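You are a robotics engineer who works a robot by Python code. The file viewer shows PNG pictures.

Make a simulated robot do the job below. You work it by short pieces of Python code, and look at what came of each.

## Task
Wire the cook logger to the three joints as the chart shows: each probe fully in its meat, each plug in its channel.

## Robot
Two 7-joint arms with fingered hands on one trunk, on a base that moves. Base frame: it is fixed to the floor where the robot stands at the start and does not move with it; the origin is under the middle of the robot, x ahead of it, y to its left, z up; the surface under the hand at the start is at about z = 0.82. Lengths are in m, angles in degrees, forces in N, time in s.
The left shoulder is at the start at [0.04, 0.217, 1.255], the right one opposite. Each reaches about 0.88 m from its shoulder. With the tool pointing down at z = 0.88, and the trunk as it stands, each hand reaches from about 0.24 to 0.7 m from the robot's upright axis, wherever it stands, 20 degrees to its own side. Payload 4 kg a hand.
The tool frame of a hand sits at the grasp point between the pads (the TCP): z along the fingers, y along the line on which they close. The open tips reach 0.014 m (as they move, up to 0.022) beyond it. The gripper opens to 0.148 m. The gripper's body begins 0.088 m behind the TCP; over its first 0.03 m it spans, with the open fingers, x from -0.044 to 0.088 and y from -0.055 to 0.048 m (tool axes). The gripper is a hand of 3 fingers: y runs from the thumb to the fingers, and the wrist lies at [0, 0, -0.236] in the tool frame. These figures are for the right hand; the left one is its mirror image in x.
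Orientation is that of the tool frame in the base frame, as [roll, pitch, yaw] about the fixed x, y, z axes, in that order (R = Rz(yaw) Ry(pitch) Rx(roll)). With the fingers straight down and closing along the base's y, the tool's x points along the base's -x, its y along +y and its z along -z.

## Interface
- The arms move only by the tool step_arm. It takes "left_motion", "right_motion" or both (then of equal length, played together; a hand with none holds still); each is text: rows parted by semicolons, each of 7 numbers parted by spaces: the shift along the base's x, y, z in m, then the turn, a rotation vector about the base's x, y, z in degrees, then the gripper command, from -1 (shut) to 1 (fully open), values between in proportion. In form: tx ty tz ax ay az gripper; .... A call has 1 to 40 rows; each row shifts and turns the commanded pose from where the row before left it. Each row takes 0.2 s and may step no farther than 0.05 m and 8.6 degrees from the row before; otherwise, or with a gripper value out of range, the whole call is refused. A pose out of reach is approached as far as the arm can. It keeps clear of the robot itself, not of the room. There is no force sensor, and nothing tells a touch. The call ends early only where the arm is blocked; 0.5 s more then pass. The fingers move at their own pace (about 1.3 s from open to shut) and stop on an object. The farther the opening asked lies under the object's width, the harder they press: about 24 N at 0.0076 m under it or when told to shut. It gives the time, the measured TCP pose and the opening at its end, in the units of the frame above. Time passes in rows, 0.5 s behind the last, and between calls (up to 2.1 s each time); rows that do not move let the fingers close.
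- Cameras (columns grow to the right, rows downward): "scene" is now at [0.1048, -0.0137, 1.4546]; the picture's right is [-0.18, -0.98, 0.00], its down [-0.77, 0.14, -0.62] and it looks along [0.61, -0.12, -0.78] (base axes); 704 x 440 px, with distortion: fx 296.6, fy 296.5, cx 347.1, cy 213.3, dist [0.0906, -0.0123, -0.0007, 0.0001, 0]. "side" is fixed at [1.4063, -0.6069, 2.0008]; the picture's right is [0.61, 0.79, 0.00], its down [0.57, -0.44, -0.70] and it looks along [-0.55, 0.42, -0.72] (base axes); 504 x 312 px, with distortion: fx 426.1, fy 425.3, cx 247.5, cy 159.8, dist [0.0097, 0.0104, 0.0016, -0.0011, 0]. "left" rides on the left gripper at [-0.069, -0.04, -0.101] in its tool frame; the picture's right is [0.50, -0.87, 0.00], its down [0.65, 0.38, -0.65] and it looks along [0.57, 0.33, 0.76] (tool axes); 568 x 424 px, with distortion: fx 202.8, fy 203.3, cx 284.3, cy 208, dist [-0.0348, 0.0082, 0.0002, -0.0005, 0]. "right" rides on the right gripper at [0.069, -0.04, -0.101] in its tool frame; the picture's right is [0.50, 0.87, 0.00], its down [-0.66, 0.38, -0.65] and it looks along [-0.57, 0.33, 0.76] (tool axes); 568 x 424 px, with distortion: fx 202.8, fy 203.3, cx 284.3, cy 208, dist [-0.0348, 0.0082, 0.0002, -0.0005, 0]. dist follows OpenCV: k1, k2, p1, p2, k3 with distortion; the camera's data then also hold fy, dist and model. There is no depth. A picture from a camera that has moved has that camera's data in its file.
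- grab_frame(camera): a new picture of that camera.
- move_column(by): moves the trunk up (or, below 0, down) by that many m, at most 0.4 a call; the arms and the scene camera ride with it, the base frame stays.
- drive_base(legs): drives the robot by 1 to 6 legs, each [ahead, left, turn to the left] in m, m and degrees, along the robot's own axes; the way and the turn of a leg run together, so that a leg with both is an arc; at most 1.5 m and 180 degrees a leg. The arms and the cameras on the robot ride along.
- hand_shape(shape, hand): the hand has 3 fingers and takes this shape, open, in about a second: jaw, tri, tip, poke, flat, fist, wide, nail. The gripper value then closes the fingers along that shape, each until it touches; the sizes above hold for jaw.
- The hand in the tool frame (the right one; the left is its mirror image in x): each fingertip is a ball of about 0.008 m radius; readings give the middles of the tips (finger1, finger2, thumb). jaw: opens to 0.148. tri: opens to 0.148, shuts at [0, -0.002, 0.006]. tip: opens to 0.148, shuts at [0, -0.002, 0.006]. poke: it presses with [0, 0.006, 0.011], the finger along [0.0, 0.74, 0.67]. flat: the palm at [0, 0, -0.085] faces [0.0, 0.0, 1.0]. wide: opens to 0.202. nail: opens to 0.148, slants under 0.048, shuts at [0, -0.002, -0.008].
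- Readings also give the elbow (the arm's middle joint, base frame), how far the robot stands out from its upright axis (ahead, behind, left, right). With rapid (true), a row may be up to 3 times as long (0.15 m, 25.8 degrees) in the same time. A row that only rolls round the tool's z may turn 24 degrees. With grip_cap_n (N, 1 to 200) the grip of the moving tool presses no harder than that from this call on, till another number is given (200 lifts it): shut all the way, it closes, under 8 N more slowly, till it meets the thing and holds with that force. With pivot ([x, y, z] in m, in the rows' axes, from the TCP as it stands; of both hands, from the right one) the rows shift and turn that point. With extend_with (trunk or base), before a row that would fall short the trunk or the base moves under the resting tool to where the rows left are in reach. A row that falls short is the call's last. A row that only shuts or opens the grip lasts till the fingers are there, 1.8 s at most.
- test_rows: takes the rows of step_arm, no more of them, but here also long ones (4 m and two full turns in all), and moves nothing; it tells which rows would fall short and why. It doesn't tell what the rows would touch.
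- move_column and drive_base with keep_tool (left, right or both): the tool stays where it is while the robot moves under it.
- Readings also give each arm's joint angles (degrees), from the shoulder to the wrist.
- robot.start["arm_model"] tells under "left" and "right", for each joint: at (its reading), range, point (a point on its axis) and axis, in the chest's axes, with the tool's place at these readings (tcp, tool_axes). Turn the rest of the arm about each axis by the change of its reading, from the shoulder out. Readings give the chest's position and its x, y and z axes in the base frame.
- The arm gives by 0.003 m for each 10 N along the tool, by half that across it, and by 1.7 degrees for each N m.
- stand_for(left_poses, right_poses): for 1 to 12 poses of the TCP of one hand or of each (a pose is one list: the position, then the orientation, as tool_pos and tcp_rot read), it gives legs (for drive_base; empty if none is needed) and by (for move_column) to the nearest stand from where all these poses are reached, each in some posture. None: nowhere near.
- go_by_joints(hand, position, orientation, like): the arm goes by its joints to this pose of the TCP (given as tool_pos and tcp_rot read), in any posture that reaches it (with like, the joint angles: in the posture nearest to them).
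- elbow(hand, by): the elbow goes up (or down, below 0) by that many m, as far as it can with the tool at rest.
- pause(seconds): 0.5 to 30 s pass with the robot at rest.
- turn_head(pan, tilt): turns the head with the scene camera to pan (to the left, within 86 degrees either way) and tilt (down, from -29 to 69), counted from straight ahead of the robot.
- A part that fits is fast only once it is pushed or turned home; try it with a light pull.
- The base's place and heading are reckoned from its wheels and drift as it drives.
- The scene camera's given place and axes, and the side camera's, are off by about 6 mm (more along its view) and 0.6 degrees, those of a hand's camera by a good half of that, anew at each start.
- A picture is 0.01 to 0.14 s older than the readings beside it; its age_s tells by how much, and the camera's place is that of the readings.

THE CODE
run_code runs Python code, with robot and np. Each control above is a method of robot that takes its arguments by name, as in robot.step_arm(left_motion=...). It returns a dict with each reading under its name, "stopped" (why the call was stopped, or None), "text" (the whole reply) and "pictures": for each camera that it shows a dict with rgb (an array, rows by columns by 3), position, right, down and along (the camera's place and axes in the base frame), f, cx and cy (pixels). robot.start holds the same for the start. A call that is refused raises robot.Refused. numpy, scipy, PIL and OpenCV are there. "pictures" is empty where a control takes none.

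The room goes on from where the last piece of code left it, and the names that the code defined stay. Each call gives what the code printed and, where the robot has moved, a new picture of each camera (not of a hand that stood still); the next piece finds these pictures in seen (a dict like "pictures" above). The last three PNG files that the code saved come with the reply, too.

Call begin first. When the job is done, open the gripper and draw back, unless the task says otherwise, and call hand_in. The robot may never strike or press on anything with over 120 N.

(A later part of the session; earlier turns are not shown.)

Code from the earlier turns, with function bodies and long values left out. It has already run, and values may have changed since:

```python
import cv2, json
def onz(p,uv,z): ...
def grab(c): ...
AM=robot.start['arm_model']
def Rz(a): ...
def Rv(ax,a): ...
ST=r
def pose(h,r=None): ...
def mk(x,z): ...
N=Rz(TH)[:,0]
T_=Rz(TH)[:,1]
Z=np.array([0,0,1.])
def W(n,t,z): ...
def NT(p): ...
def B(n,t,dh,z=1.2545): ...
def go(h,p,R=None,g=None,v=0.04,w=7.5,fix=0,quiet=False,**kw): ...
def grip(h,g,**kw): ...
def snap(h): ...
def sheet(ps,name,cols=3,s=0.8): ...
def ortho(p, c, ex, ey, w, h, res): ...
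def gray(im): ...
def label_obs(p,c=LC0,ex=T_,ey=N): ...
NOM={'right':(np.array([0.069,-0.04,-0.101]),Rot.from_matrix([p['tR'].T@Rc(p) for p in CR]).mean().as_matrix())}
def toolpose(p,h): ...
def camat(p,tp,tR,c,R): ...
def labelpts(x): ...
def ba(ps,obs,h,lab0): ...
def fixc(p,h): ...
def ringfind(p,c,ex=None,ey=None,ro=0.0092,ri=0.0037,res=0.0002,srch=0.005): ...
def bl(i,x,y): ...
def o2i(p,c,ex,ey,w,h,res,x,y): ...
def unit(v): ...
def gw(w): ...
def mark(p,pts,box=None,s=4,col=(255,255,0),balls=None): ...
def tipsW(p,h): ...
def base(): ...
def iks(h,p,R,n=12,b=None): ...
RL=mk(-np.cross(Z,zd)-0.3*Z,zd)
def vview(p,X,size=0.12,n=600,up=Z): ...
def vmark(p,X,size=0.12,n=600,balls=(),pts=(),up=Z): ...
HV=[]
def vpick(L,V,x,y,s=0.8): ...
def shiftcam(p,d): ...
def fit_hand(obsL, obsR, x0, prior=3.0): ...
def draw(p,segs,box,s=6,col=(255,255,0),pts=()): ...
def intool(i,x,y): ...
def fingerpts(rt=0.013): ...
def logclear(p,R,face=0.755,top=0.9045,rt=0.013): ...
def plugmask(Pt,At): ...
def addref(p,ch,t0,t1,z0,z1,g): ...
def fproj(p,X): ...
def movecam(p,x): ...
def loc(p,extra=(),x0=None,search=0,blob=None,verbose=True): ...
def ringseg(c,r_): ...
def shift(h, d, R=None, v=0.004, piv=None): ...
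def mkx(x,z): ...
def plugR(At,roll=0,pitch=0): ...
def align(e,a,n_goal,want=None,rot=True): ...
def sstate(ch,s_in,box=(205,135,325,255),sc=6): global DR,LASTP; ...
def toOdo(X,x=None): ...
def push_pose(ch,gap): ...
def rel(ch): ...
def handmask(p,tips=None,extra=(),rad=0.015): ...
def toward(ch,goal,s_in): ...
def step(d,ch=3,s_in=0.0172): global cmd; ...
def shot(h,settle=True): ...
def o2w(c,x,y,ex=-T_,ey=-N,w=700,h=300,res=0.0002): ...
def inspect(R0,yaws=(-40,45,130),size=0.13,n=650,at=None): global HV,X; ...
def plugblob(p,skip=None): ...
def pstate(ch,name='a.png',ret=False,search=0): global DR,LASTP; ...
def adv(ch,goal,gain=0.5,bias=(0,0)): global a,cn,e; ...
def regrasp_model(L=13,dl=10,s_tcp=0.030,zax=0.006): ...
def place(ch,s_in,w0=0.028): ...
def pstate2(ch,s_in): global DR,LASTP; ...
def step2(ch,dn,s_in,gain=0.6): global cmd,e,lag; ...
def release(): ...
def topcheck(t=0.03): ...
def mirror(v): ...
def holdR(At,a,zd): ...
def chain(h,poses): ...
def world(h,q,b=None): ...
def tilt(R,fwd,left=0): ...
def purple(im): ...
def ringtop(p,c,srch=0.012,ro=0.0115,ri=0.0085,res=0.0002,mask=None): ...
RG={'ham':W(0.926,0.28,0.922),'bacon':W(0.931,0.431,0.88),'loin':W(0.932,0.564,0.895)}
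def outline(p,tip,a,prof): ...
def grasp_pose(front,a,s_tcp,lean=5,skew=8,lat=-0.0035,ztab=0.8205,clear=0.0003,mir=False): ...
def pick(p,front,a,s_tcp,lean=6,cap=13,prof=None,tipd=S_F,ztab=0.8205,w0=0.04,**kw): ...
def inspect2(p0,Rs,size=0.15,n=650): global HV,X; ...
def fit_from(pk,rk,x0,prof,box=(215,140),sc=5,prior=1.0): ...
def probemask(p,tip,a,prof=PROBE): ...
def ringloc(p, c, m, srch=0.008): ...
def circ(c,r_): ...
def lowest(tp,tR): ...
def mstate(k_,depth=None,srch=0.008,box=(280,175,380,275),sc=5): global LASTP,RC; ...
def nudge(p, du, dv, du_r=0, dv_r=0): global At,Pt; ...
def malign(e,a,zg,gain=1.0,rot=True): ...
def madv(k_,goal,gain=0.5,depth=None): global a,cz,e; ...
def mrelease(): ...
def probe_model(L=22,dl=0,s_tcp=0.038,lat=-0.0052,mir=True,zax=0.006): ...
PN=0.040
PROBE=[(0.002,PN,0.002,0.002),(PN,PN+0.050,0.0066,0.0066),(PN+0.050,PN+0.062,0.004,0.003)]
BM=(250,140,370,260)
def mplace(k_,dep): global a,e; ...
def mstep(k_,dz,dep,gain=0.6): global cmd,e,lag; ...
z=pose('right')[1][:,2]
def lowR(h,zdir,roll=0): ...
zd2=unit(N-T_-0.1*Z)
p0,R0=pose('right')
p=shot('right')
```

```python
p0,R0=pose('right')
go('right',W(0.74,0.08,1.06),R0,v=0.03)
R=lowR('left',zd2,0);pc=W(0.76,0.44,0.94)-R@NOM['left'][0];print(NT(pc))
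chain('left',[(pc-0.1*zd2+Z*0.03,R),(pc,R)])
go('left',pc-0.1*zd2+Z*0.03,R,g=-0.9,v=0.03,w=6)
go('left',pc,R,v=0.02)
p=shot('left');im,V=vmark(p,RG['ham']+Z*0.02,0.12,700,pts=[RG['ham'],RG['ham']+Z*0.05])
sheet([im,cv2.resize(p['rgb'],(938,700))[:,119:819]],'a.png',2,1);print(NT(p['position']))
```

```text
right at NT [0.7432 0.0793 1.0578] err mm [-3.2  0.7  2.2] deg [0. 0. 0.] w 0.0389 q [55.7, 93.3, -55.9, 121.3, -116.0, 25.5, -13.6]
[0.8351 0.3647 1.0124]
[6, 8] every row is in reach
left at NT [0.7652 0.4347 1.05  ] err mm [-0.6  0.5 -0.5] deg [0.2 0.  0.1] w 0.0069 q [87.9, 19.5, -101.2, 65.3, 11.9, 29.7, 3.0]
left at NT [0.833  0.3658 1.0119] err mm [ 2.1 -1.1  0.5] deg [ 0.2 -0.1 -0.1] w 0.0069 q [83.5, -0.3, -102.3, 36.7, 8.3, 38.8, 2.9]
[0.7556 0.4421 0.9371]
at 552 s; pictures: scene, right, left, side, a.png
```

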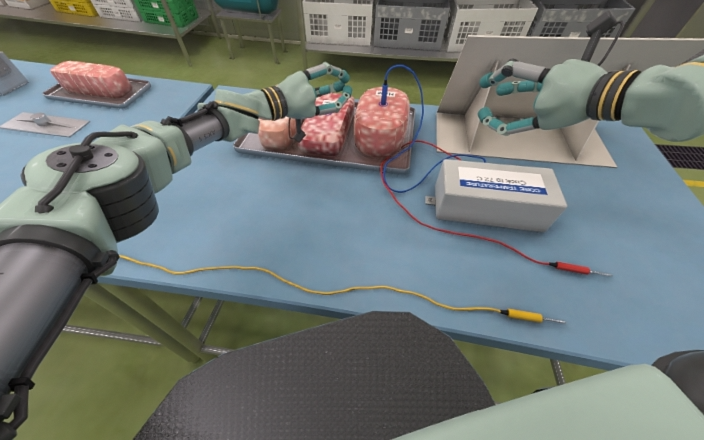

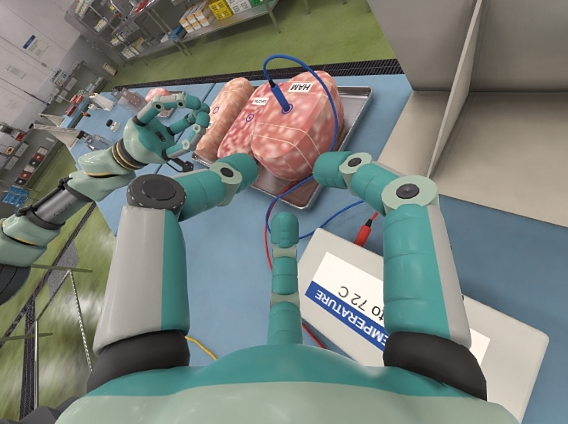

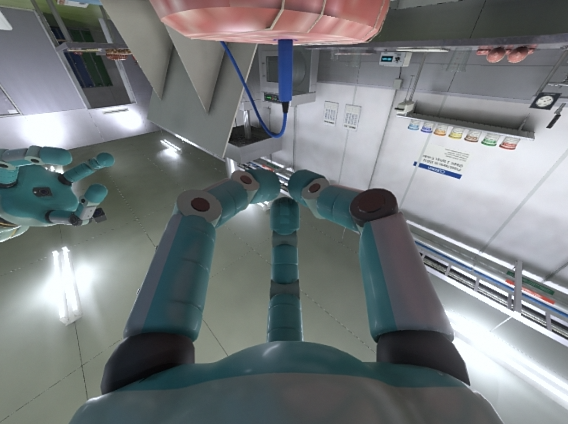

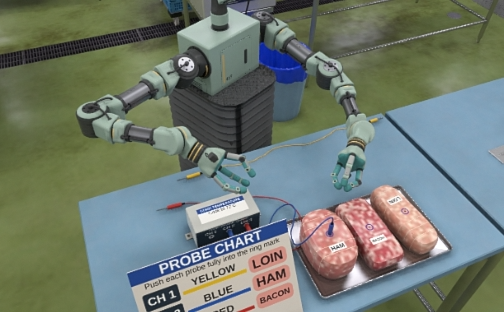

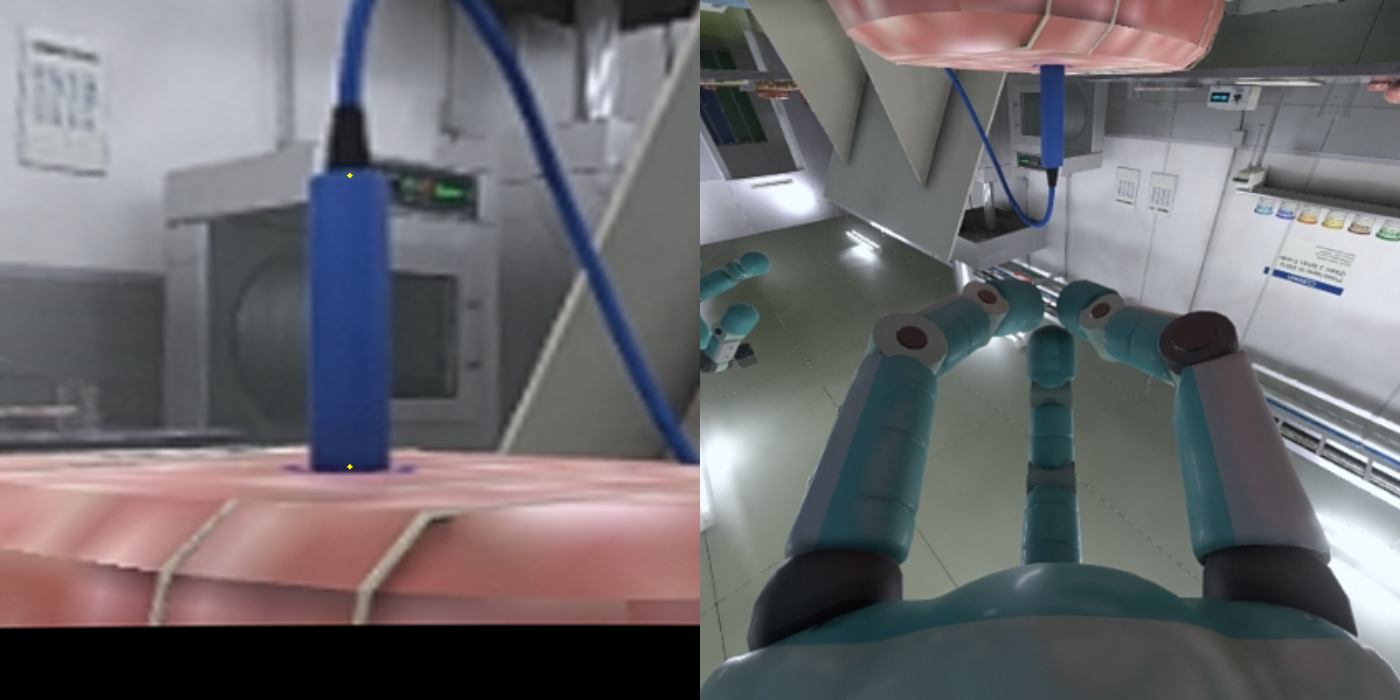

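```python
go('left',pc-0.1*zd2+Z*0.04,R,v=0.025)
go('left',W(0.52,0.55,1.08),RL,v=0.03,w=6)
print(AM['right']['range'])
Rpk=holdR(mirror(unit([-0.99,-0.14,0])),-T_,-Z)
Pt,At=probe_model(5,0,0.0345,lat=-0.0045)
for nm,p_,R_,b_ in [('pick',W(0.56,-0.09,0.84),Rpk,B(0.10,0.22,25,1.137)),('pick',W(0.56,-0.09,0.84),Rpk,B(0.10,0.22,0,1.137)),
   ('bacon',W(0.925,0.427,0.94),holdR(At,-Z,Rz(10)@N),B(0.10,0.45,25,1.137)),('bacon',W(0.925,0.427,0.94),holdR(At,-Z,Rz(10)@N),B(0.10,0.35,25,1.137))]:
    print(nm);
    for q in iks('right',p_,R_,14,b_): print('   ',q,NT(world('right',q,b_)[2][3]).round(2))
```

```text
left at NT [0.7639 0.4336 1.0594] err mm [0.7 1.6 0.1] deg [-0.4 -0.1  0.1] w 0.0069 q [89.7, 19.6, -101.1, 66.2, 9.8, 28.3, 6.7]
left at NT [0.5202 0.5523 1.0824] err mm [-0.2 -2.3 -2.4] deg [-0.3 -0.1  0.4] w 0.0069 q [71.3, 62.7, -71.1, 111.7, -36.0, 28.7, -92.5]
[[-66.0, 170.0], [-23.0, 147.0], [-147.0, 147.0], [2.0, 144.0], [-164.0, 164.0], [-164.0, 164.0], [-172.0, 172.0]]
pick
    [  37.   96.  -54.  124. -121.   86.  -82.] [ 0.38 -0.29  1.16]
    [  27.   97.  -46.  124. -119.   84.  -81.] [ 0.38 -0.29  1.17]
    [-22. 123. -24. 124. 106. -40. 134.] [ 0.44 -0.21  1.3 ]
    [ 60.  -2.  75. 124.  41. 158.  91.] [0.52 0.16 0.96]
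    [129.  21. 137. 124.  71.  25. 148.] [0.53 0.02 1.33]
    [  60.   95.  -75.  124. -123.   91.  -84.] [ 0.38 -0.29  1.15]
    [-19. 120. -23. 124. -98.  46. -68.] [ 0.43 -0.22  1.29]
    [102.   1. 114. 124. -66. -74. -10.] [0.56 0.16 1.2 ]
    [  20.   98.  -40.  124. -118.   82.  -80.] [ 0.39 -0.29  1.18]
    [  32.   97.  -51.  124. -120.   85.  -81.] [ 0.38 -0.29  1.17]
    [ 99.   0. 111. 124. -63. -79.  -8.] [0.56 0.17 1.19]
    [ -31.   77.   28.  124.  117. -114.  158.] [ 0.36 -0.29  1.07]
    [  44.   96.  -61.  124. -122.   88.  -82.] [ 0.38 -0.29  1.16]
pick
    [  89.   56. -101.  107. -122.   94.  -89.] [ 0.36 -0.28  1.13]
    [  86.   56.  -97.  107. -125.   98.  -90.] [ 0.36 -0.28  1.12]
    [ 111.   49. -134.  107.  116.  -70.  138.] [ 0.38 -0.26  1.21]
    [117. -15. 144. 107.  57.  48. 166.] [0.46 0.08 1.28]
    [  99.   54. -116.  107. -114.   85.  -85.] [ 0.37 -0.28  1.16]
    [ 106.   52. -125.  107. -109.   77.  -82.] [ 0.37 -0.27  1.19]
    [  90.   56. -103.  107. -121.   94.  -89.] [ 0.36 -0.28  1.13]
    [  66.   55.  -69.  107. -142.  117. -102.] [ 0.35 -0.28  1.05]
    [112. -20. 136. 107. -88. -58.  10.] [0.47 0.11 1.25]
    [  91.   56. -104.  107.  115.  -93.  147.] [ 0.36 -0.28  1.14]
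    [  83.   56.  -93.  107. -127.  100.  -92.] [ 0.36 -0.28  1.11]
bacon
    [ 32.   7.   8.  86.   3. -41. 169.] [0.44 0.32 0.85]
    [  87.   43. -121.   86.  147.   72.   75.] [0.58 0.18 1.11]
    [ 33.   3.  13.  86.   5. -40. 160.] [0.44 0.34 0.85]
    [ 62.  46. -78.  86.  -2. -64. -94.] [0.55 0.15 1.02]
    [  58.   45.  -71.   86.   -3.  -62. -100.] [0.54 0.15 1.  ]
    [ 90. -20. 126.  86.  36. -65.  37.] [0.5  0.51 1.12]
    [  91.   41. -129.   86.    8.  -73.  -60.] [0.58 0.19 1.13]
    [ 49.  42. -55.  86. 144.  58.  37.] [0.53 0.16 0.96]
bacon
    [ 39.  -7.  11.  77. -15. -34. 169.] [0.44 0.31 0.88]
    [  80.   31. -107.   77.  149.   74.   64.] [0.58 0.16 1.07]
    [ 40. -11.  18.  77. -12. -32. 157.] [0.43 0.33 0.88]
    [  61.   31.  -72.   77.   -2.  -67. -101.] [0.56 0.14 0.99]
    [  56.   30.  -63.   77.   -5.  -64. -108.] [0.55 0.14 0.97]
    [  93.   25. -134.   77.   20.  -76.  -56.] [0.59 0.19 1.14]
    [ 49.  25. -46.  77. 138.  59.  27.] [0.53 0.16 0.93]
at 560 s; pictures: scene, left, side
```

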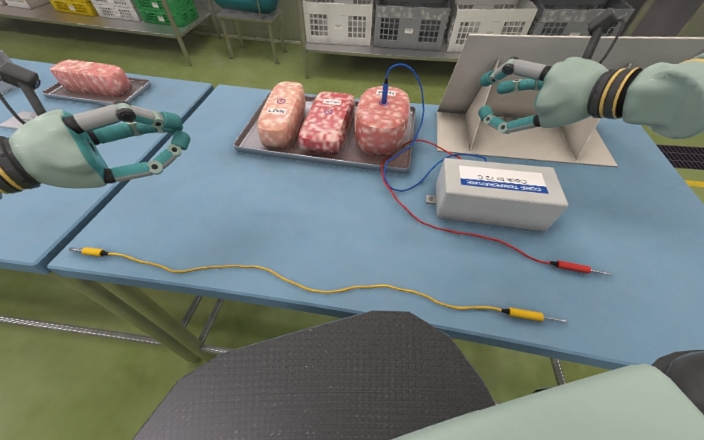

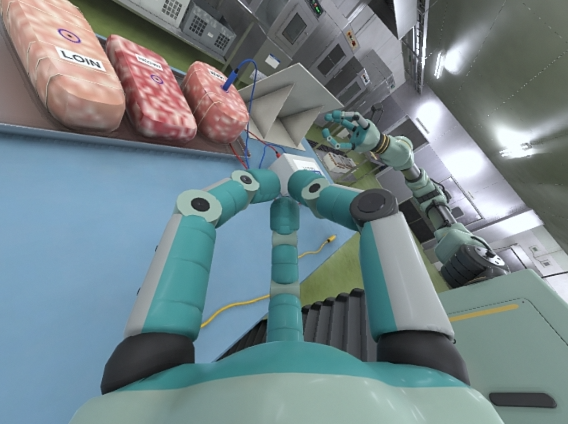

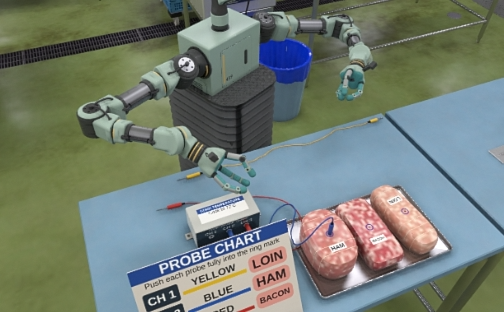

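```python
sc_=seen['scene']
print([NT(onz(sc_,uv,0.8275)) for uv in [(556,266.5),(589,271.5),(610,275)]])
Rpk=holdR(mirror(unit([-0.99,-0.14,0])),-T_,-Z)
path=[(W(0.62,0.03,1.03),Rz(-45)@Rpk),(W(0.57,-0.10,0.95),Rpk),(W(0.565,-0.11,0.885),Rpk)]
t=chain('right',path)
if 'every row' in t:
    for p_,R_ in path: go('right',p_,R_,g=gw(0.05),v=0.025,w=6)
    p=shot('right');c=W(0.56,-0.12,0.8275);o=ortho(p,c,-T_,-N,800,300,0.0002)
    sheet([o],'a.png',1,1.5)
```

```text
[array([ 0.5585, -0.0871,  0.8275]), array([ 0.5584, -0.14  ,  0.8275]), array([ 0.5577, -0.1722,  0.8275])]
[3, 5, 6] every row is in reach
right at NT [0.6205 0.0327 1.0307] err mm [-0.5 -2.7 -0.7] deg [ 0.4 -0.1  0.2] w 0.0481 q [93.8, 70.9, -68.9, 114.1, -137.5, 146.5, -55.2]
right at NT [ 0.5683 -0.1024  0.9493] err mm [1.7 2.4 0.7] deg [-0.2 -0.1 -0. ] w 0.0481 q [82.4, 97.4, -72.3, 122.4, -125.1, 121.4, -103.2]
right at NT [ 0.5658 -0.1093  0.8851] err mm [-0.8 -0.7 -0.1] deg [-0.2 -0.2 -0. ] w 0.0481 q [77.5, 99.2, -81.6, 123.0, -122.7, 103.5, -95.5]
at 566 s; pictures: scene, right, side, a.png
```

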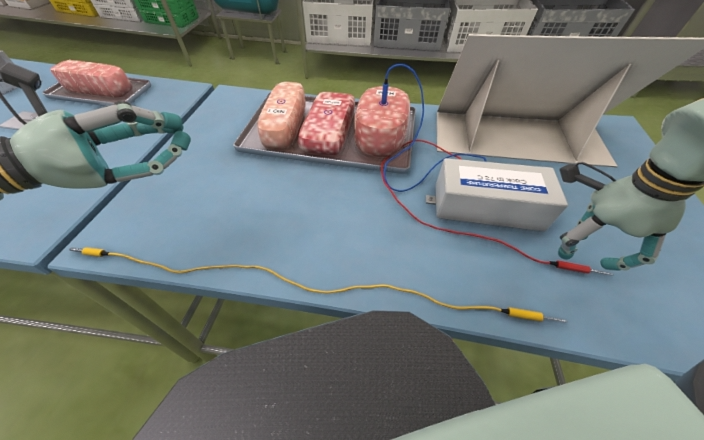

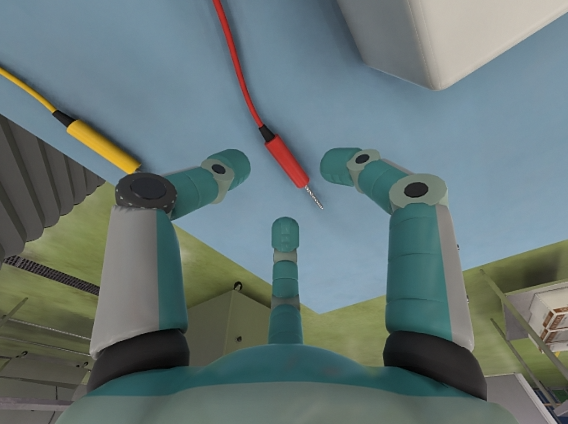

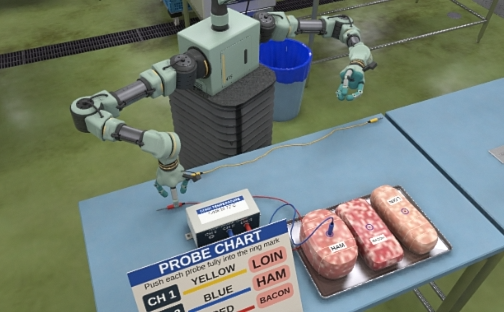

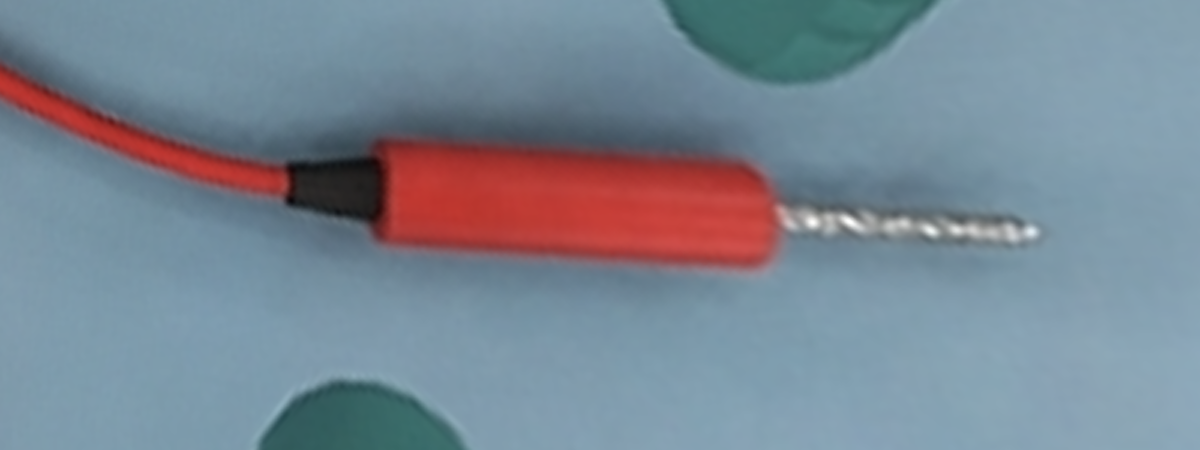

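```python
rear=o2w(c,376/1.5,190.5/1.5,w=800,h=300);tipp=o2w(c,1043/1.5,232/1.5,w=800,h=300)
a=unit(tipp-rear);front=rear+a*0.05;print(NT(rear),NT(tipp),NT(a))
gp,gR,Pt,At=pick(p,front,a,0.0345,lean=5,prof=PROBE,tipd=PN,mir=True,skew=0,lat=-0.0045,cap=14)
print(Pt,At)
```

```text
[ 0.5645 -0.0902  0.8275] [ 0.559  -0.1792  0.8275] [-0.0621 -0.9981  0.    ]
hover err [-0.9 -0.3 -0.7]
down err [-0.  -0.2 -1. ]
right jaw w 0.017 [[0.0169, 0.0087, 0.0064], [-0.0112, 0.0057, 0.007], [-0.0002, -0.0179, 0.0057]]
right jaw w 0.015 [[0.0127, 0.0075, 0.0044], [-0.0059, -0.0006, 0.0032], [0.0006, -0.0113, 0.0029]]
[-0.0335  0.0659  0.0165] [-0.4994  0.8616  0.0905]
at 574 s; pictures: scene, right, side, a.png
```

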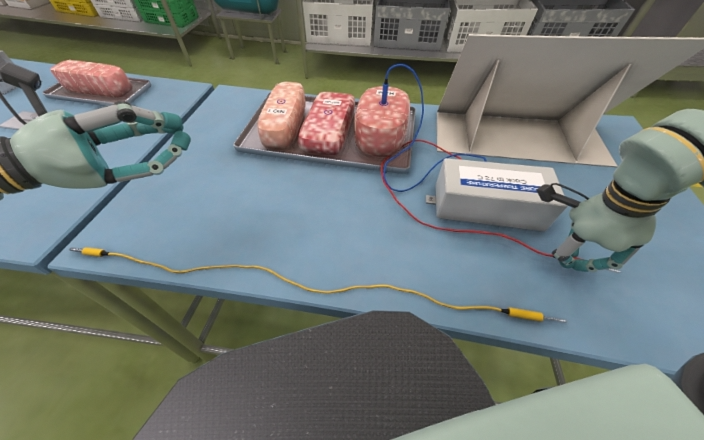

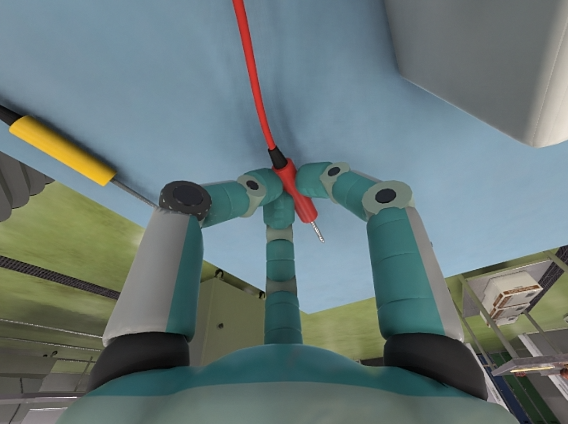

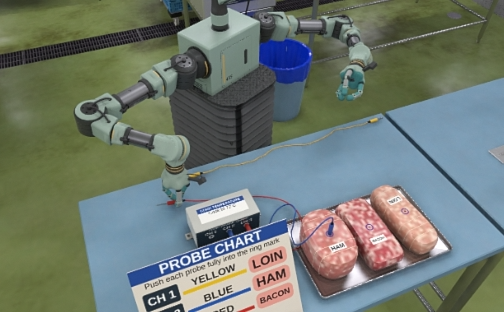

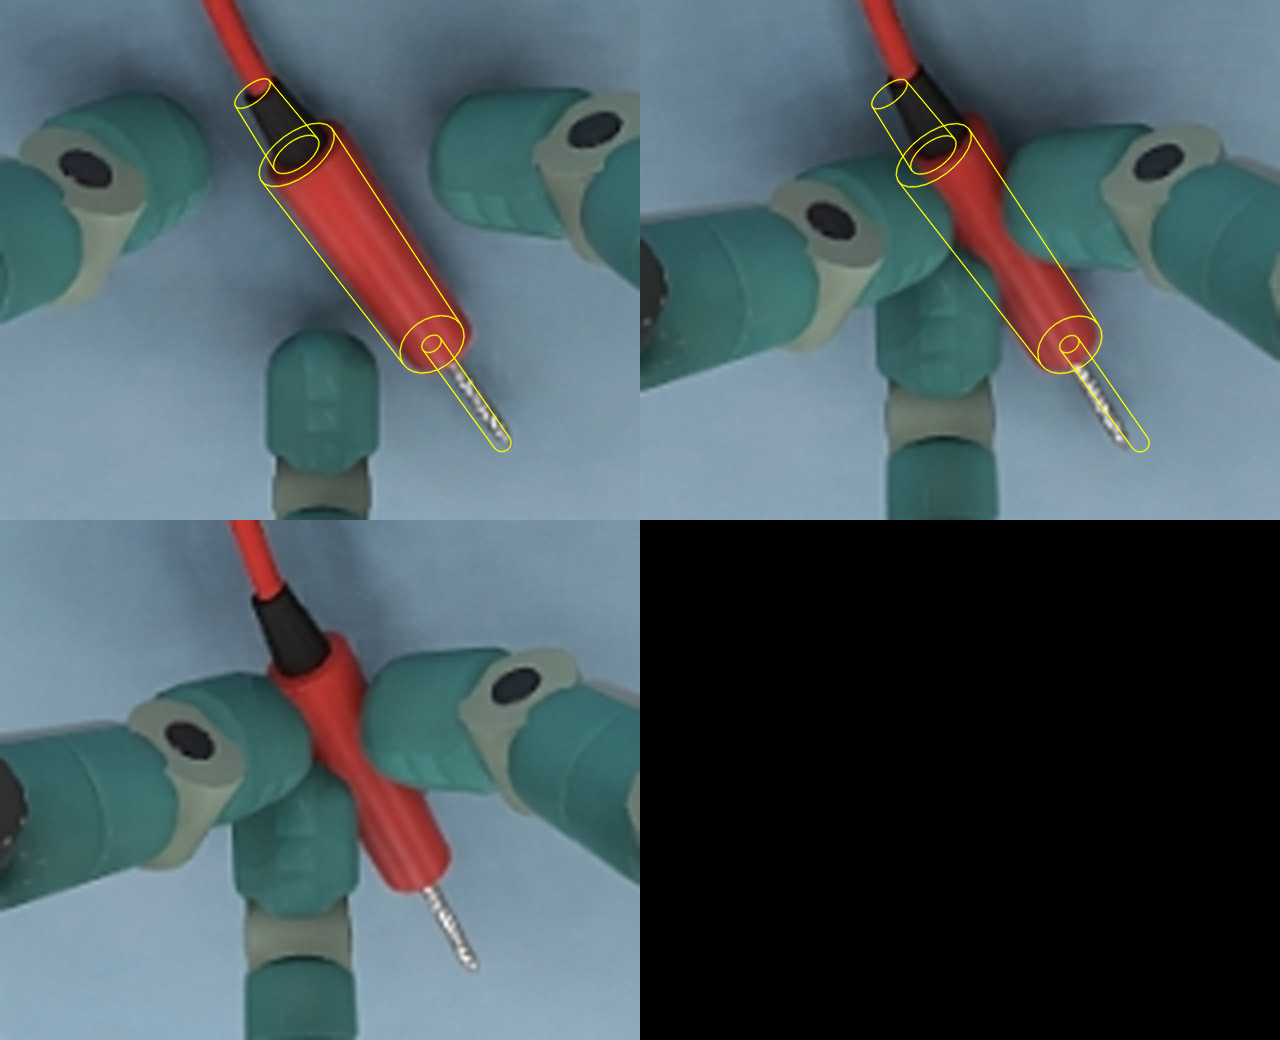

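```python
Rr=HV[-1][1];print(Rr['tips'])
p3=shot('right');print(p3['tips'],ST['right_width'])
sheet([mark(Rr,[],(225,135,355,265),5),mark(p3,[],(225,135,355,265),5)],'a.png',2,1)
```

```text
[[ 0.017   0.0076  0.006 ]
 [-0.0057  0.001   0.0053]
 [ 0.     -0.0095  0.0046]]
[[ 0.0127  0.0075  0.0044]
 [-0.0059 -0.0006  0.0032]
 [ 0.0006 -0.0113  0.0029]] 0.015
at 575 s; pictures: scene, side, a.png
```

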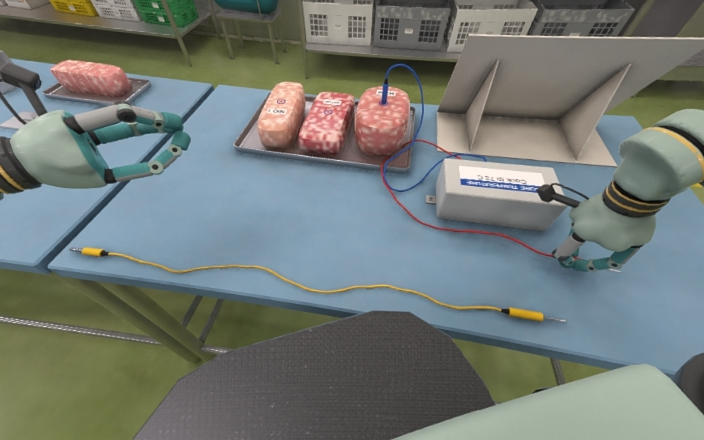

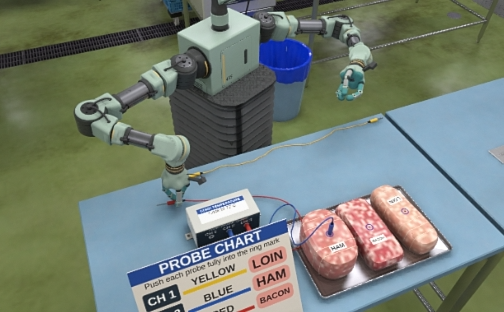

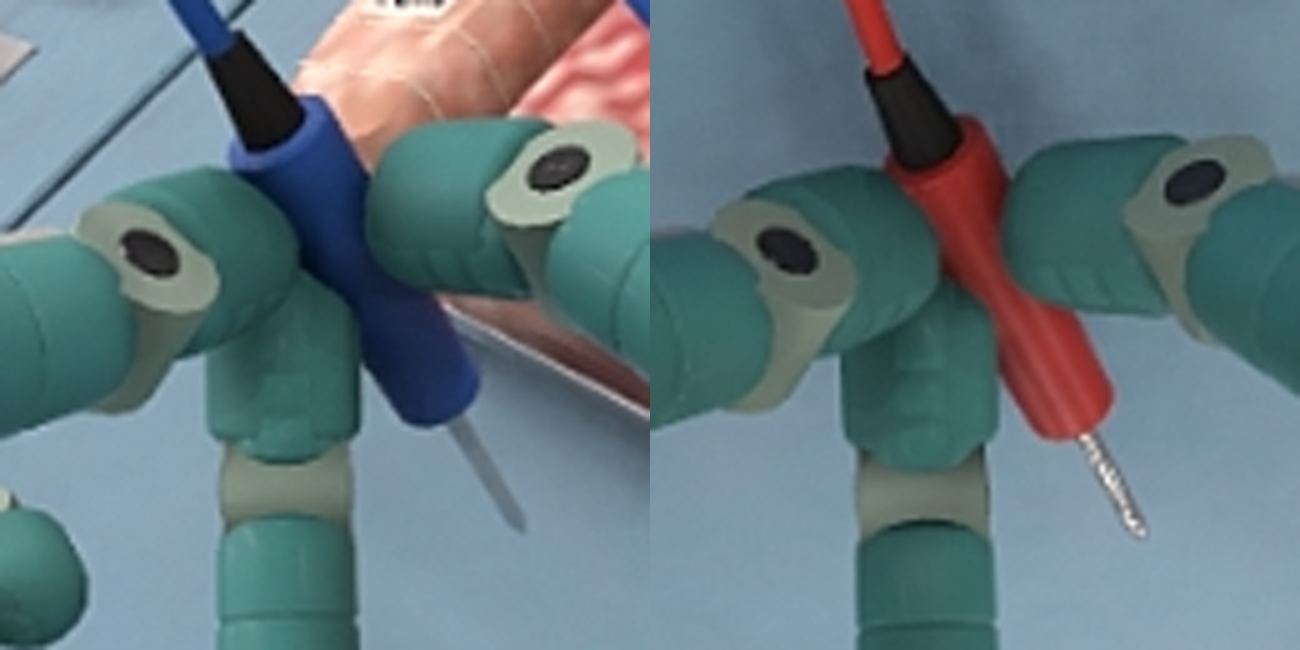

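```python
shift('right',[0,0,-0.0175],v=0.004)
grip('right',gw(0.028));grip('right',gw(0.04))
shift('right',[0,0,0.025],v=0.008)
p=shot('right');c=W(0.56,-0.12,0.8275);o=ortho(p,c,-T_,-N,800,300,0.0002)
sheet([o],'a.png',1,1.5)
```

```text
right jaw w 0.0275 [[0.0184, 0.0105, 0.0064], [-0.02, 0.0111, 0.006], [0.0002, -0.0219, 0.0057]]
right jaw w 0.0386 [[0.023, 0.014, 0.006], [-0.0245, 0.0135, 0.0063], [-0.0005, -0.0284, 0.0061]]
at 580 s; pictures: scene, right, side, a.png
```

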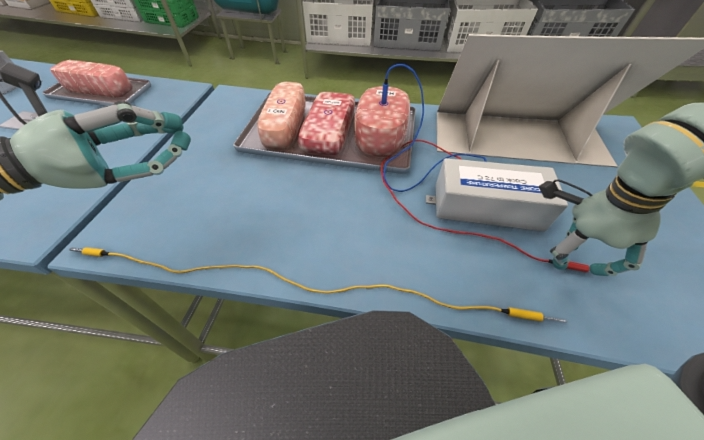

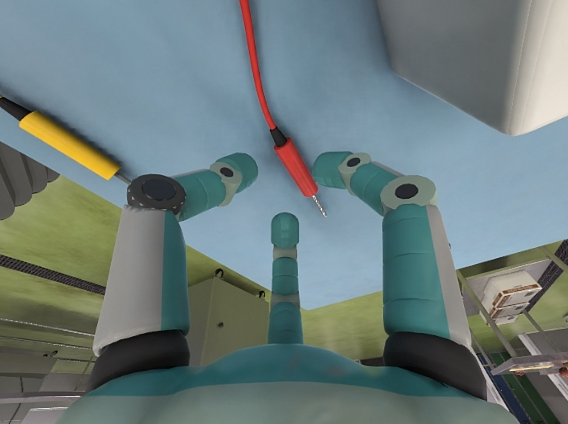

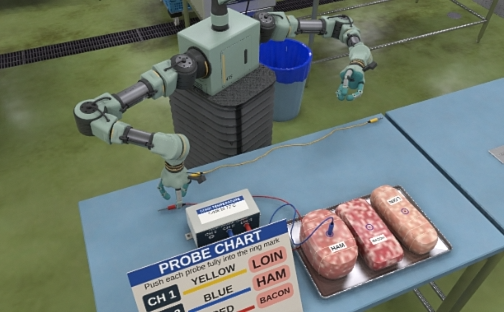

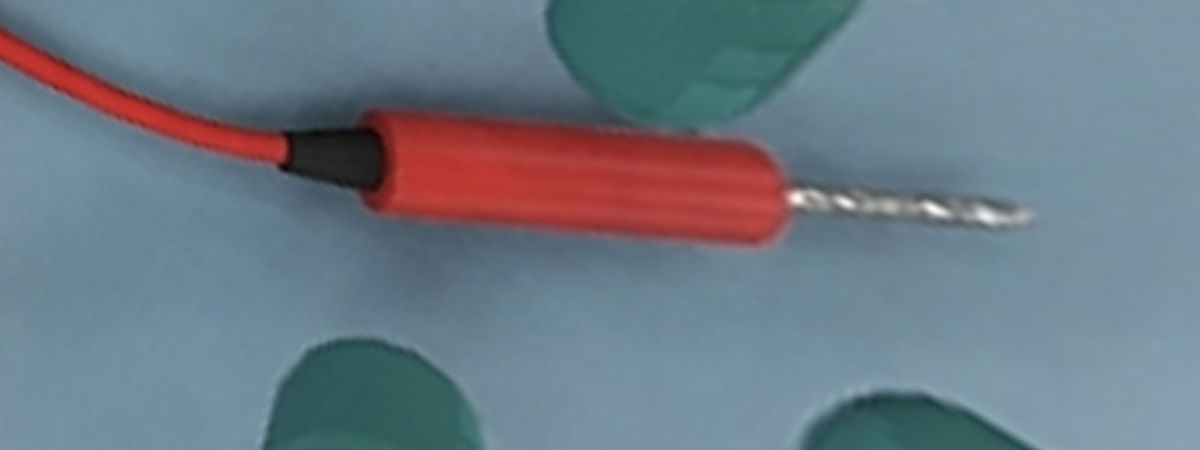

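```python
rear=o2w(c,374/1.5,160/1.5,w=800,h=300);tipp=o2w(c,1040/1.5,216/1.5,w=800,h=300)
a=unit(tipp-rear);front=rear+a*0.05;print(NT(rear),NT(tipp),NT(a))
gp,gR,Pt,At=pick(p,front,a,0.0345,lean=5,prof=PROBE,tipd=PN,mir=True,skew=0,lat=-0.0045,cap=12,clear=-0.0014)
print(Pt,At,NT(gp))
```

```text
[ 0.5686 -0.09    0.8275] [ 0.5611 -0.1788  0.8275] [-0.0838 -0.9965  0.    ]
hover err [ 0.2  0.9 -0.1]
down err [ 0.4 -1.2 -2. ]
right jaw w 0.0133 [[0.0149, 0.009, 0.007], [-0.01, 0.0036, 0.0058], [0.0, -0.0146, 0.006]]
right jaw w 0.0133 [[0.0145, 0.0088, 0.0057], [-0.0084, -0.001, 0.0034], [-0.0003, -0.0108, 0.0038]]
[-0.0339  0.0674  0.0146] [-0.4962  0.8644  0.0809] [ 0.5628 -0.1045  0.8346]
at 587 s; pictures: scene, right, side, a.png
```

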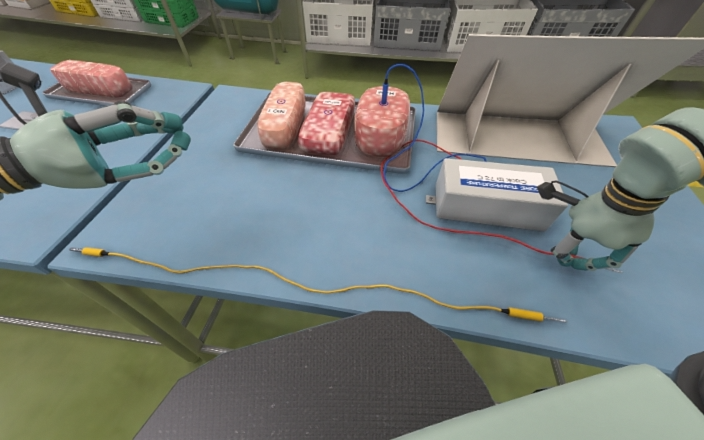

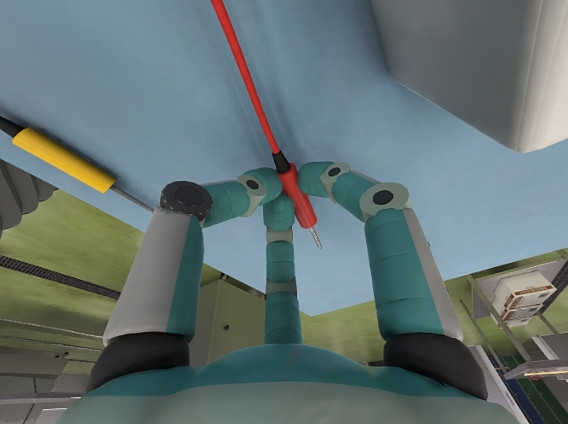

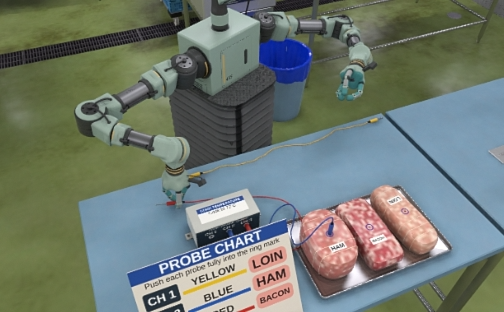

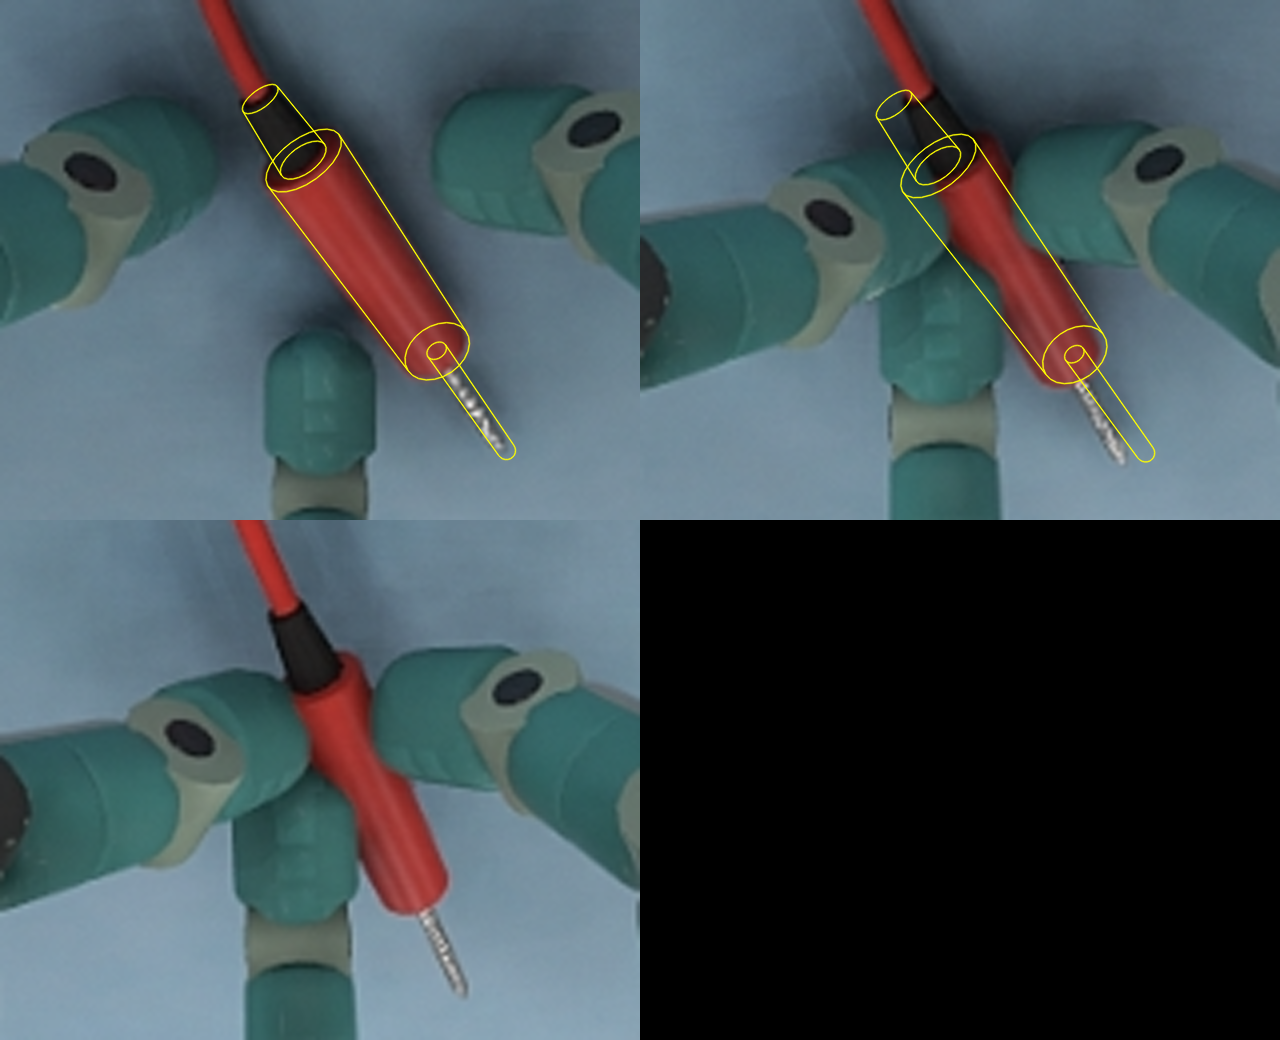

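```python
Pt=np.array([-0.029,0.069,0.012]);At=unit([-0.40,0.91,0.08])
Rn=lambda yaw: holdR(At,-Z,Rz(yaw)@N)
path=[(W(0.56,-0.10,0.97),gR),(W(0.60,0.05,1.03),Rz(-45)@gR),(W(0.66,0.22,1.04),Rn(90)),(W(0.70,0.30,1.02),Rn(90))]
t=chain('right',path)
if 'every row' in t:
    for p_,R_ in path[:3]: go('right',p_,R_,v=0.018,w=5)
    p=shot('right');print(p['tips']);sheet([mark(p,[],(225,135,355,265),5)],'a.png',1,1)
```

```text
[2, 4, 8, 9] every row is in reach
right at NT [ 0.5596 -0.0983  0.9703] err mm [ 0.4 -1.7 -0.3] deg [ 0.2  0.1 -0.4] w 0.0134 q [75.6, 95.0, -61.4, 125.3, -132.4, 133.0, -108.7]
right at NT [0.5988 0.049  1.0302] err mm [ 1.2  1.  -0.2] deg [ 0.1 -0.   0.1] w 0.0133 q [99.7, 67.3, -75.7, 114.9, -134.4, 149.1, -54.8]
right at NT [0.66   0.2194 1.0403] err mm [ 0.   0.6 -0.3] deg [-0.2 -0.   0.3] w 0.0133 q [37.0, 70.4, -36.1, 107.2, -41.7, 44.5, -108.7]
[[ 0.0141  0.0095  0.0065]
 [-0.0074 -0.0003  0.0034]
 [ 0.0001 -0.0106  0.0034]]
at 597 s; pictures: scene, right, side, a.png
```

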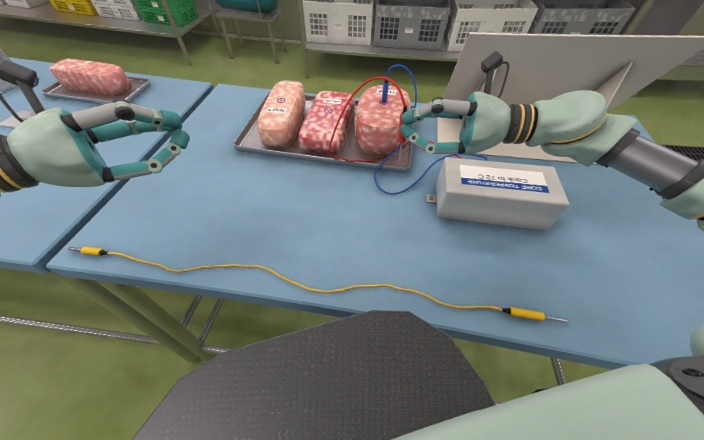

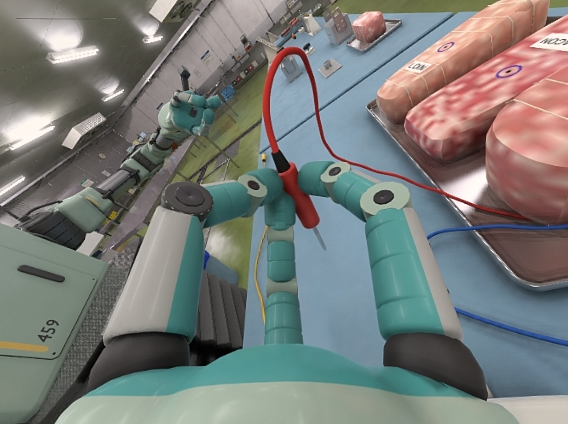

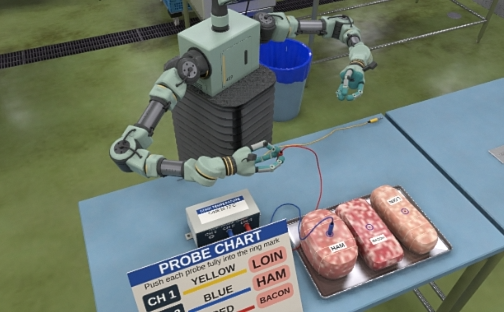

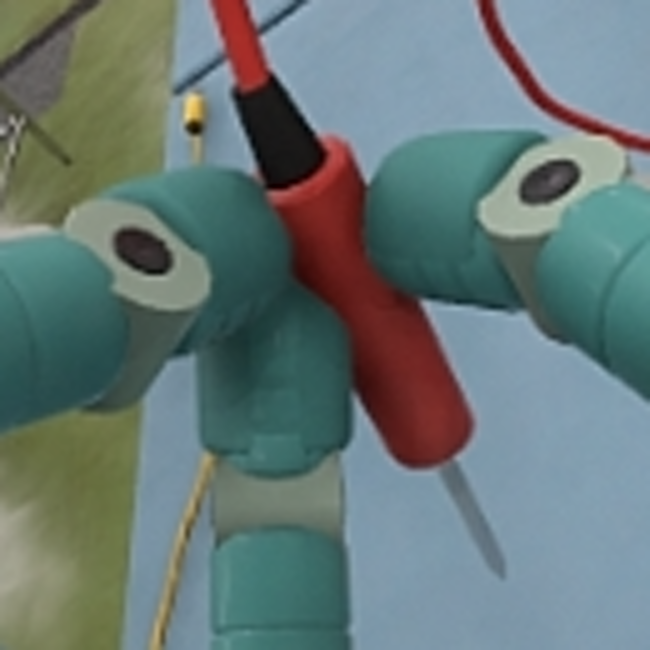

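```python
inspect2(W(0.70,0.30,1.02),[Rn(90),Rn(55)])
```

```text
right at NT [0.7005 0.2997 1.0204] err mm [-0.5  0.3 -0.4] deg [ 0.1 -0.1 -0.4] w 0.0132 q [49.2, 56.3, -45.8, 96.6, -53.4, 44.5, -102.2]
left at NT [0.6255 0.3461 0.9839] err mm [-0.4  1.   0.6] deg [ 0.2 -0.3 -0. ] w 0.0069 q [76.5, 30.5, -95.7, 107.7, -38.7, -11.4, -76.3]
right jaw w 0.0125 [[0.0141, 0.0095, 0.0065], [-0.0074, -0.0003, 0.0034], [0.0003, -0.0096, 0.0044]]
at 610 s; pictures: scene, right, left, side, a.png
```

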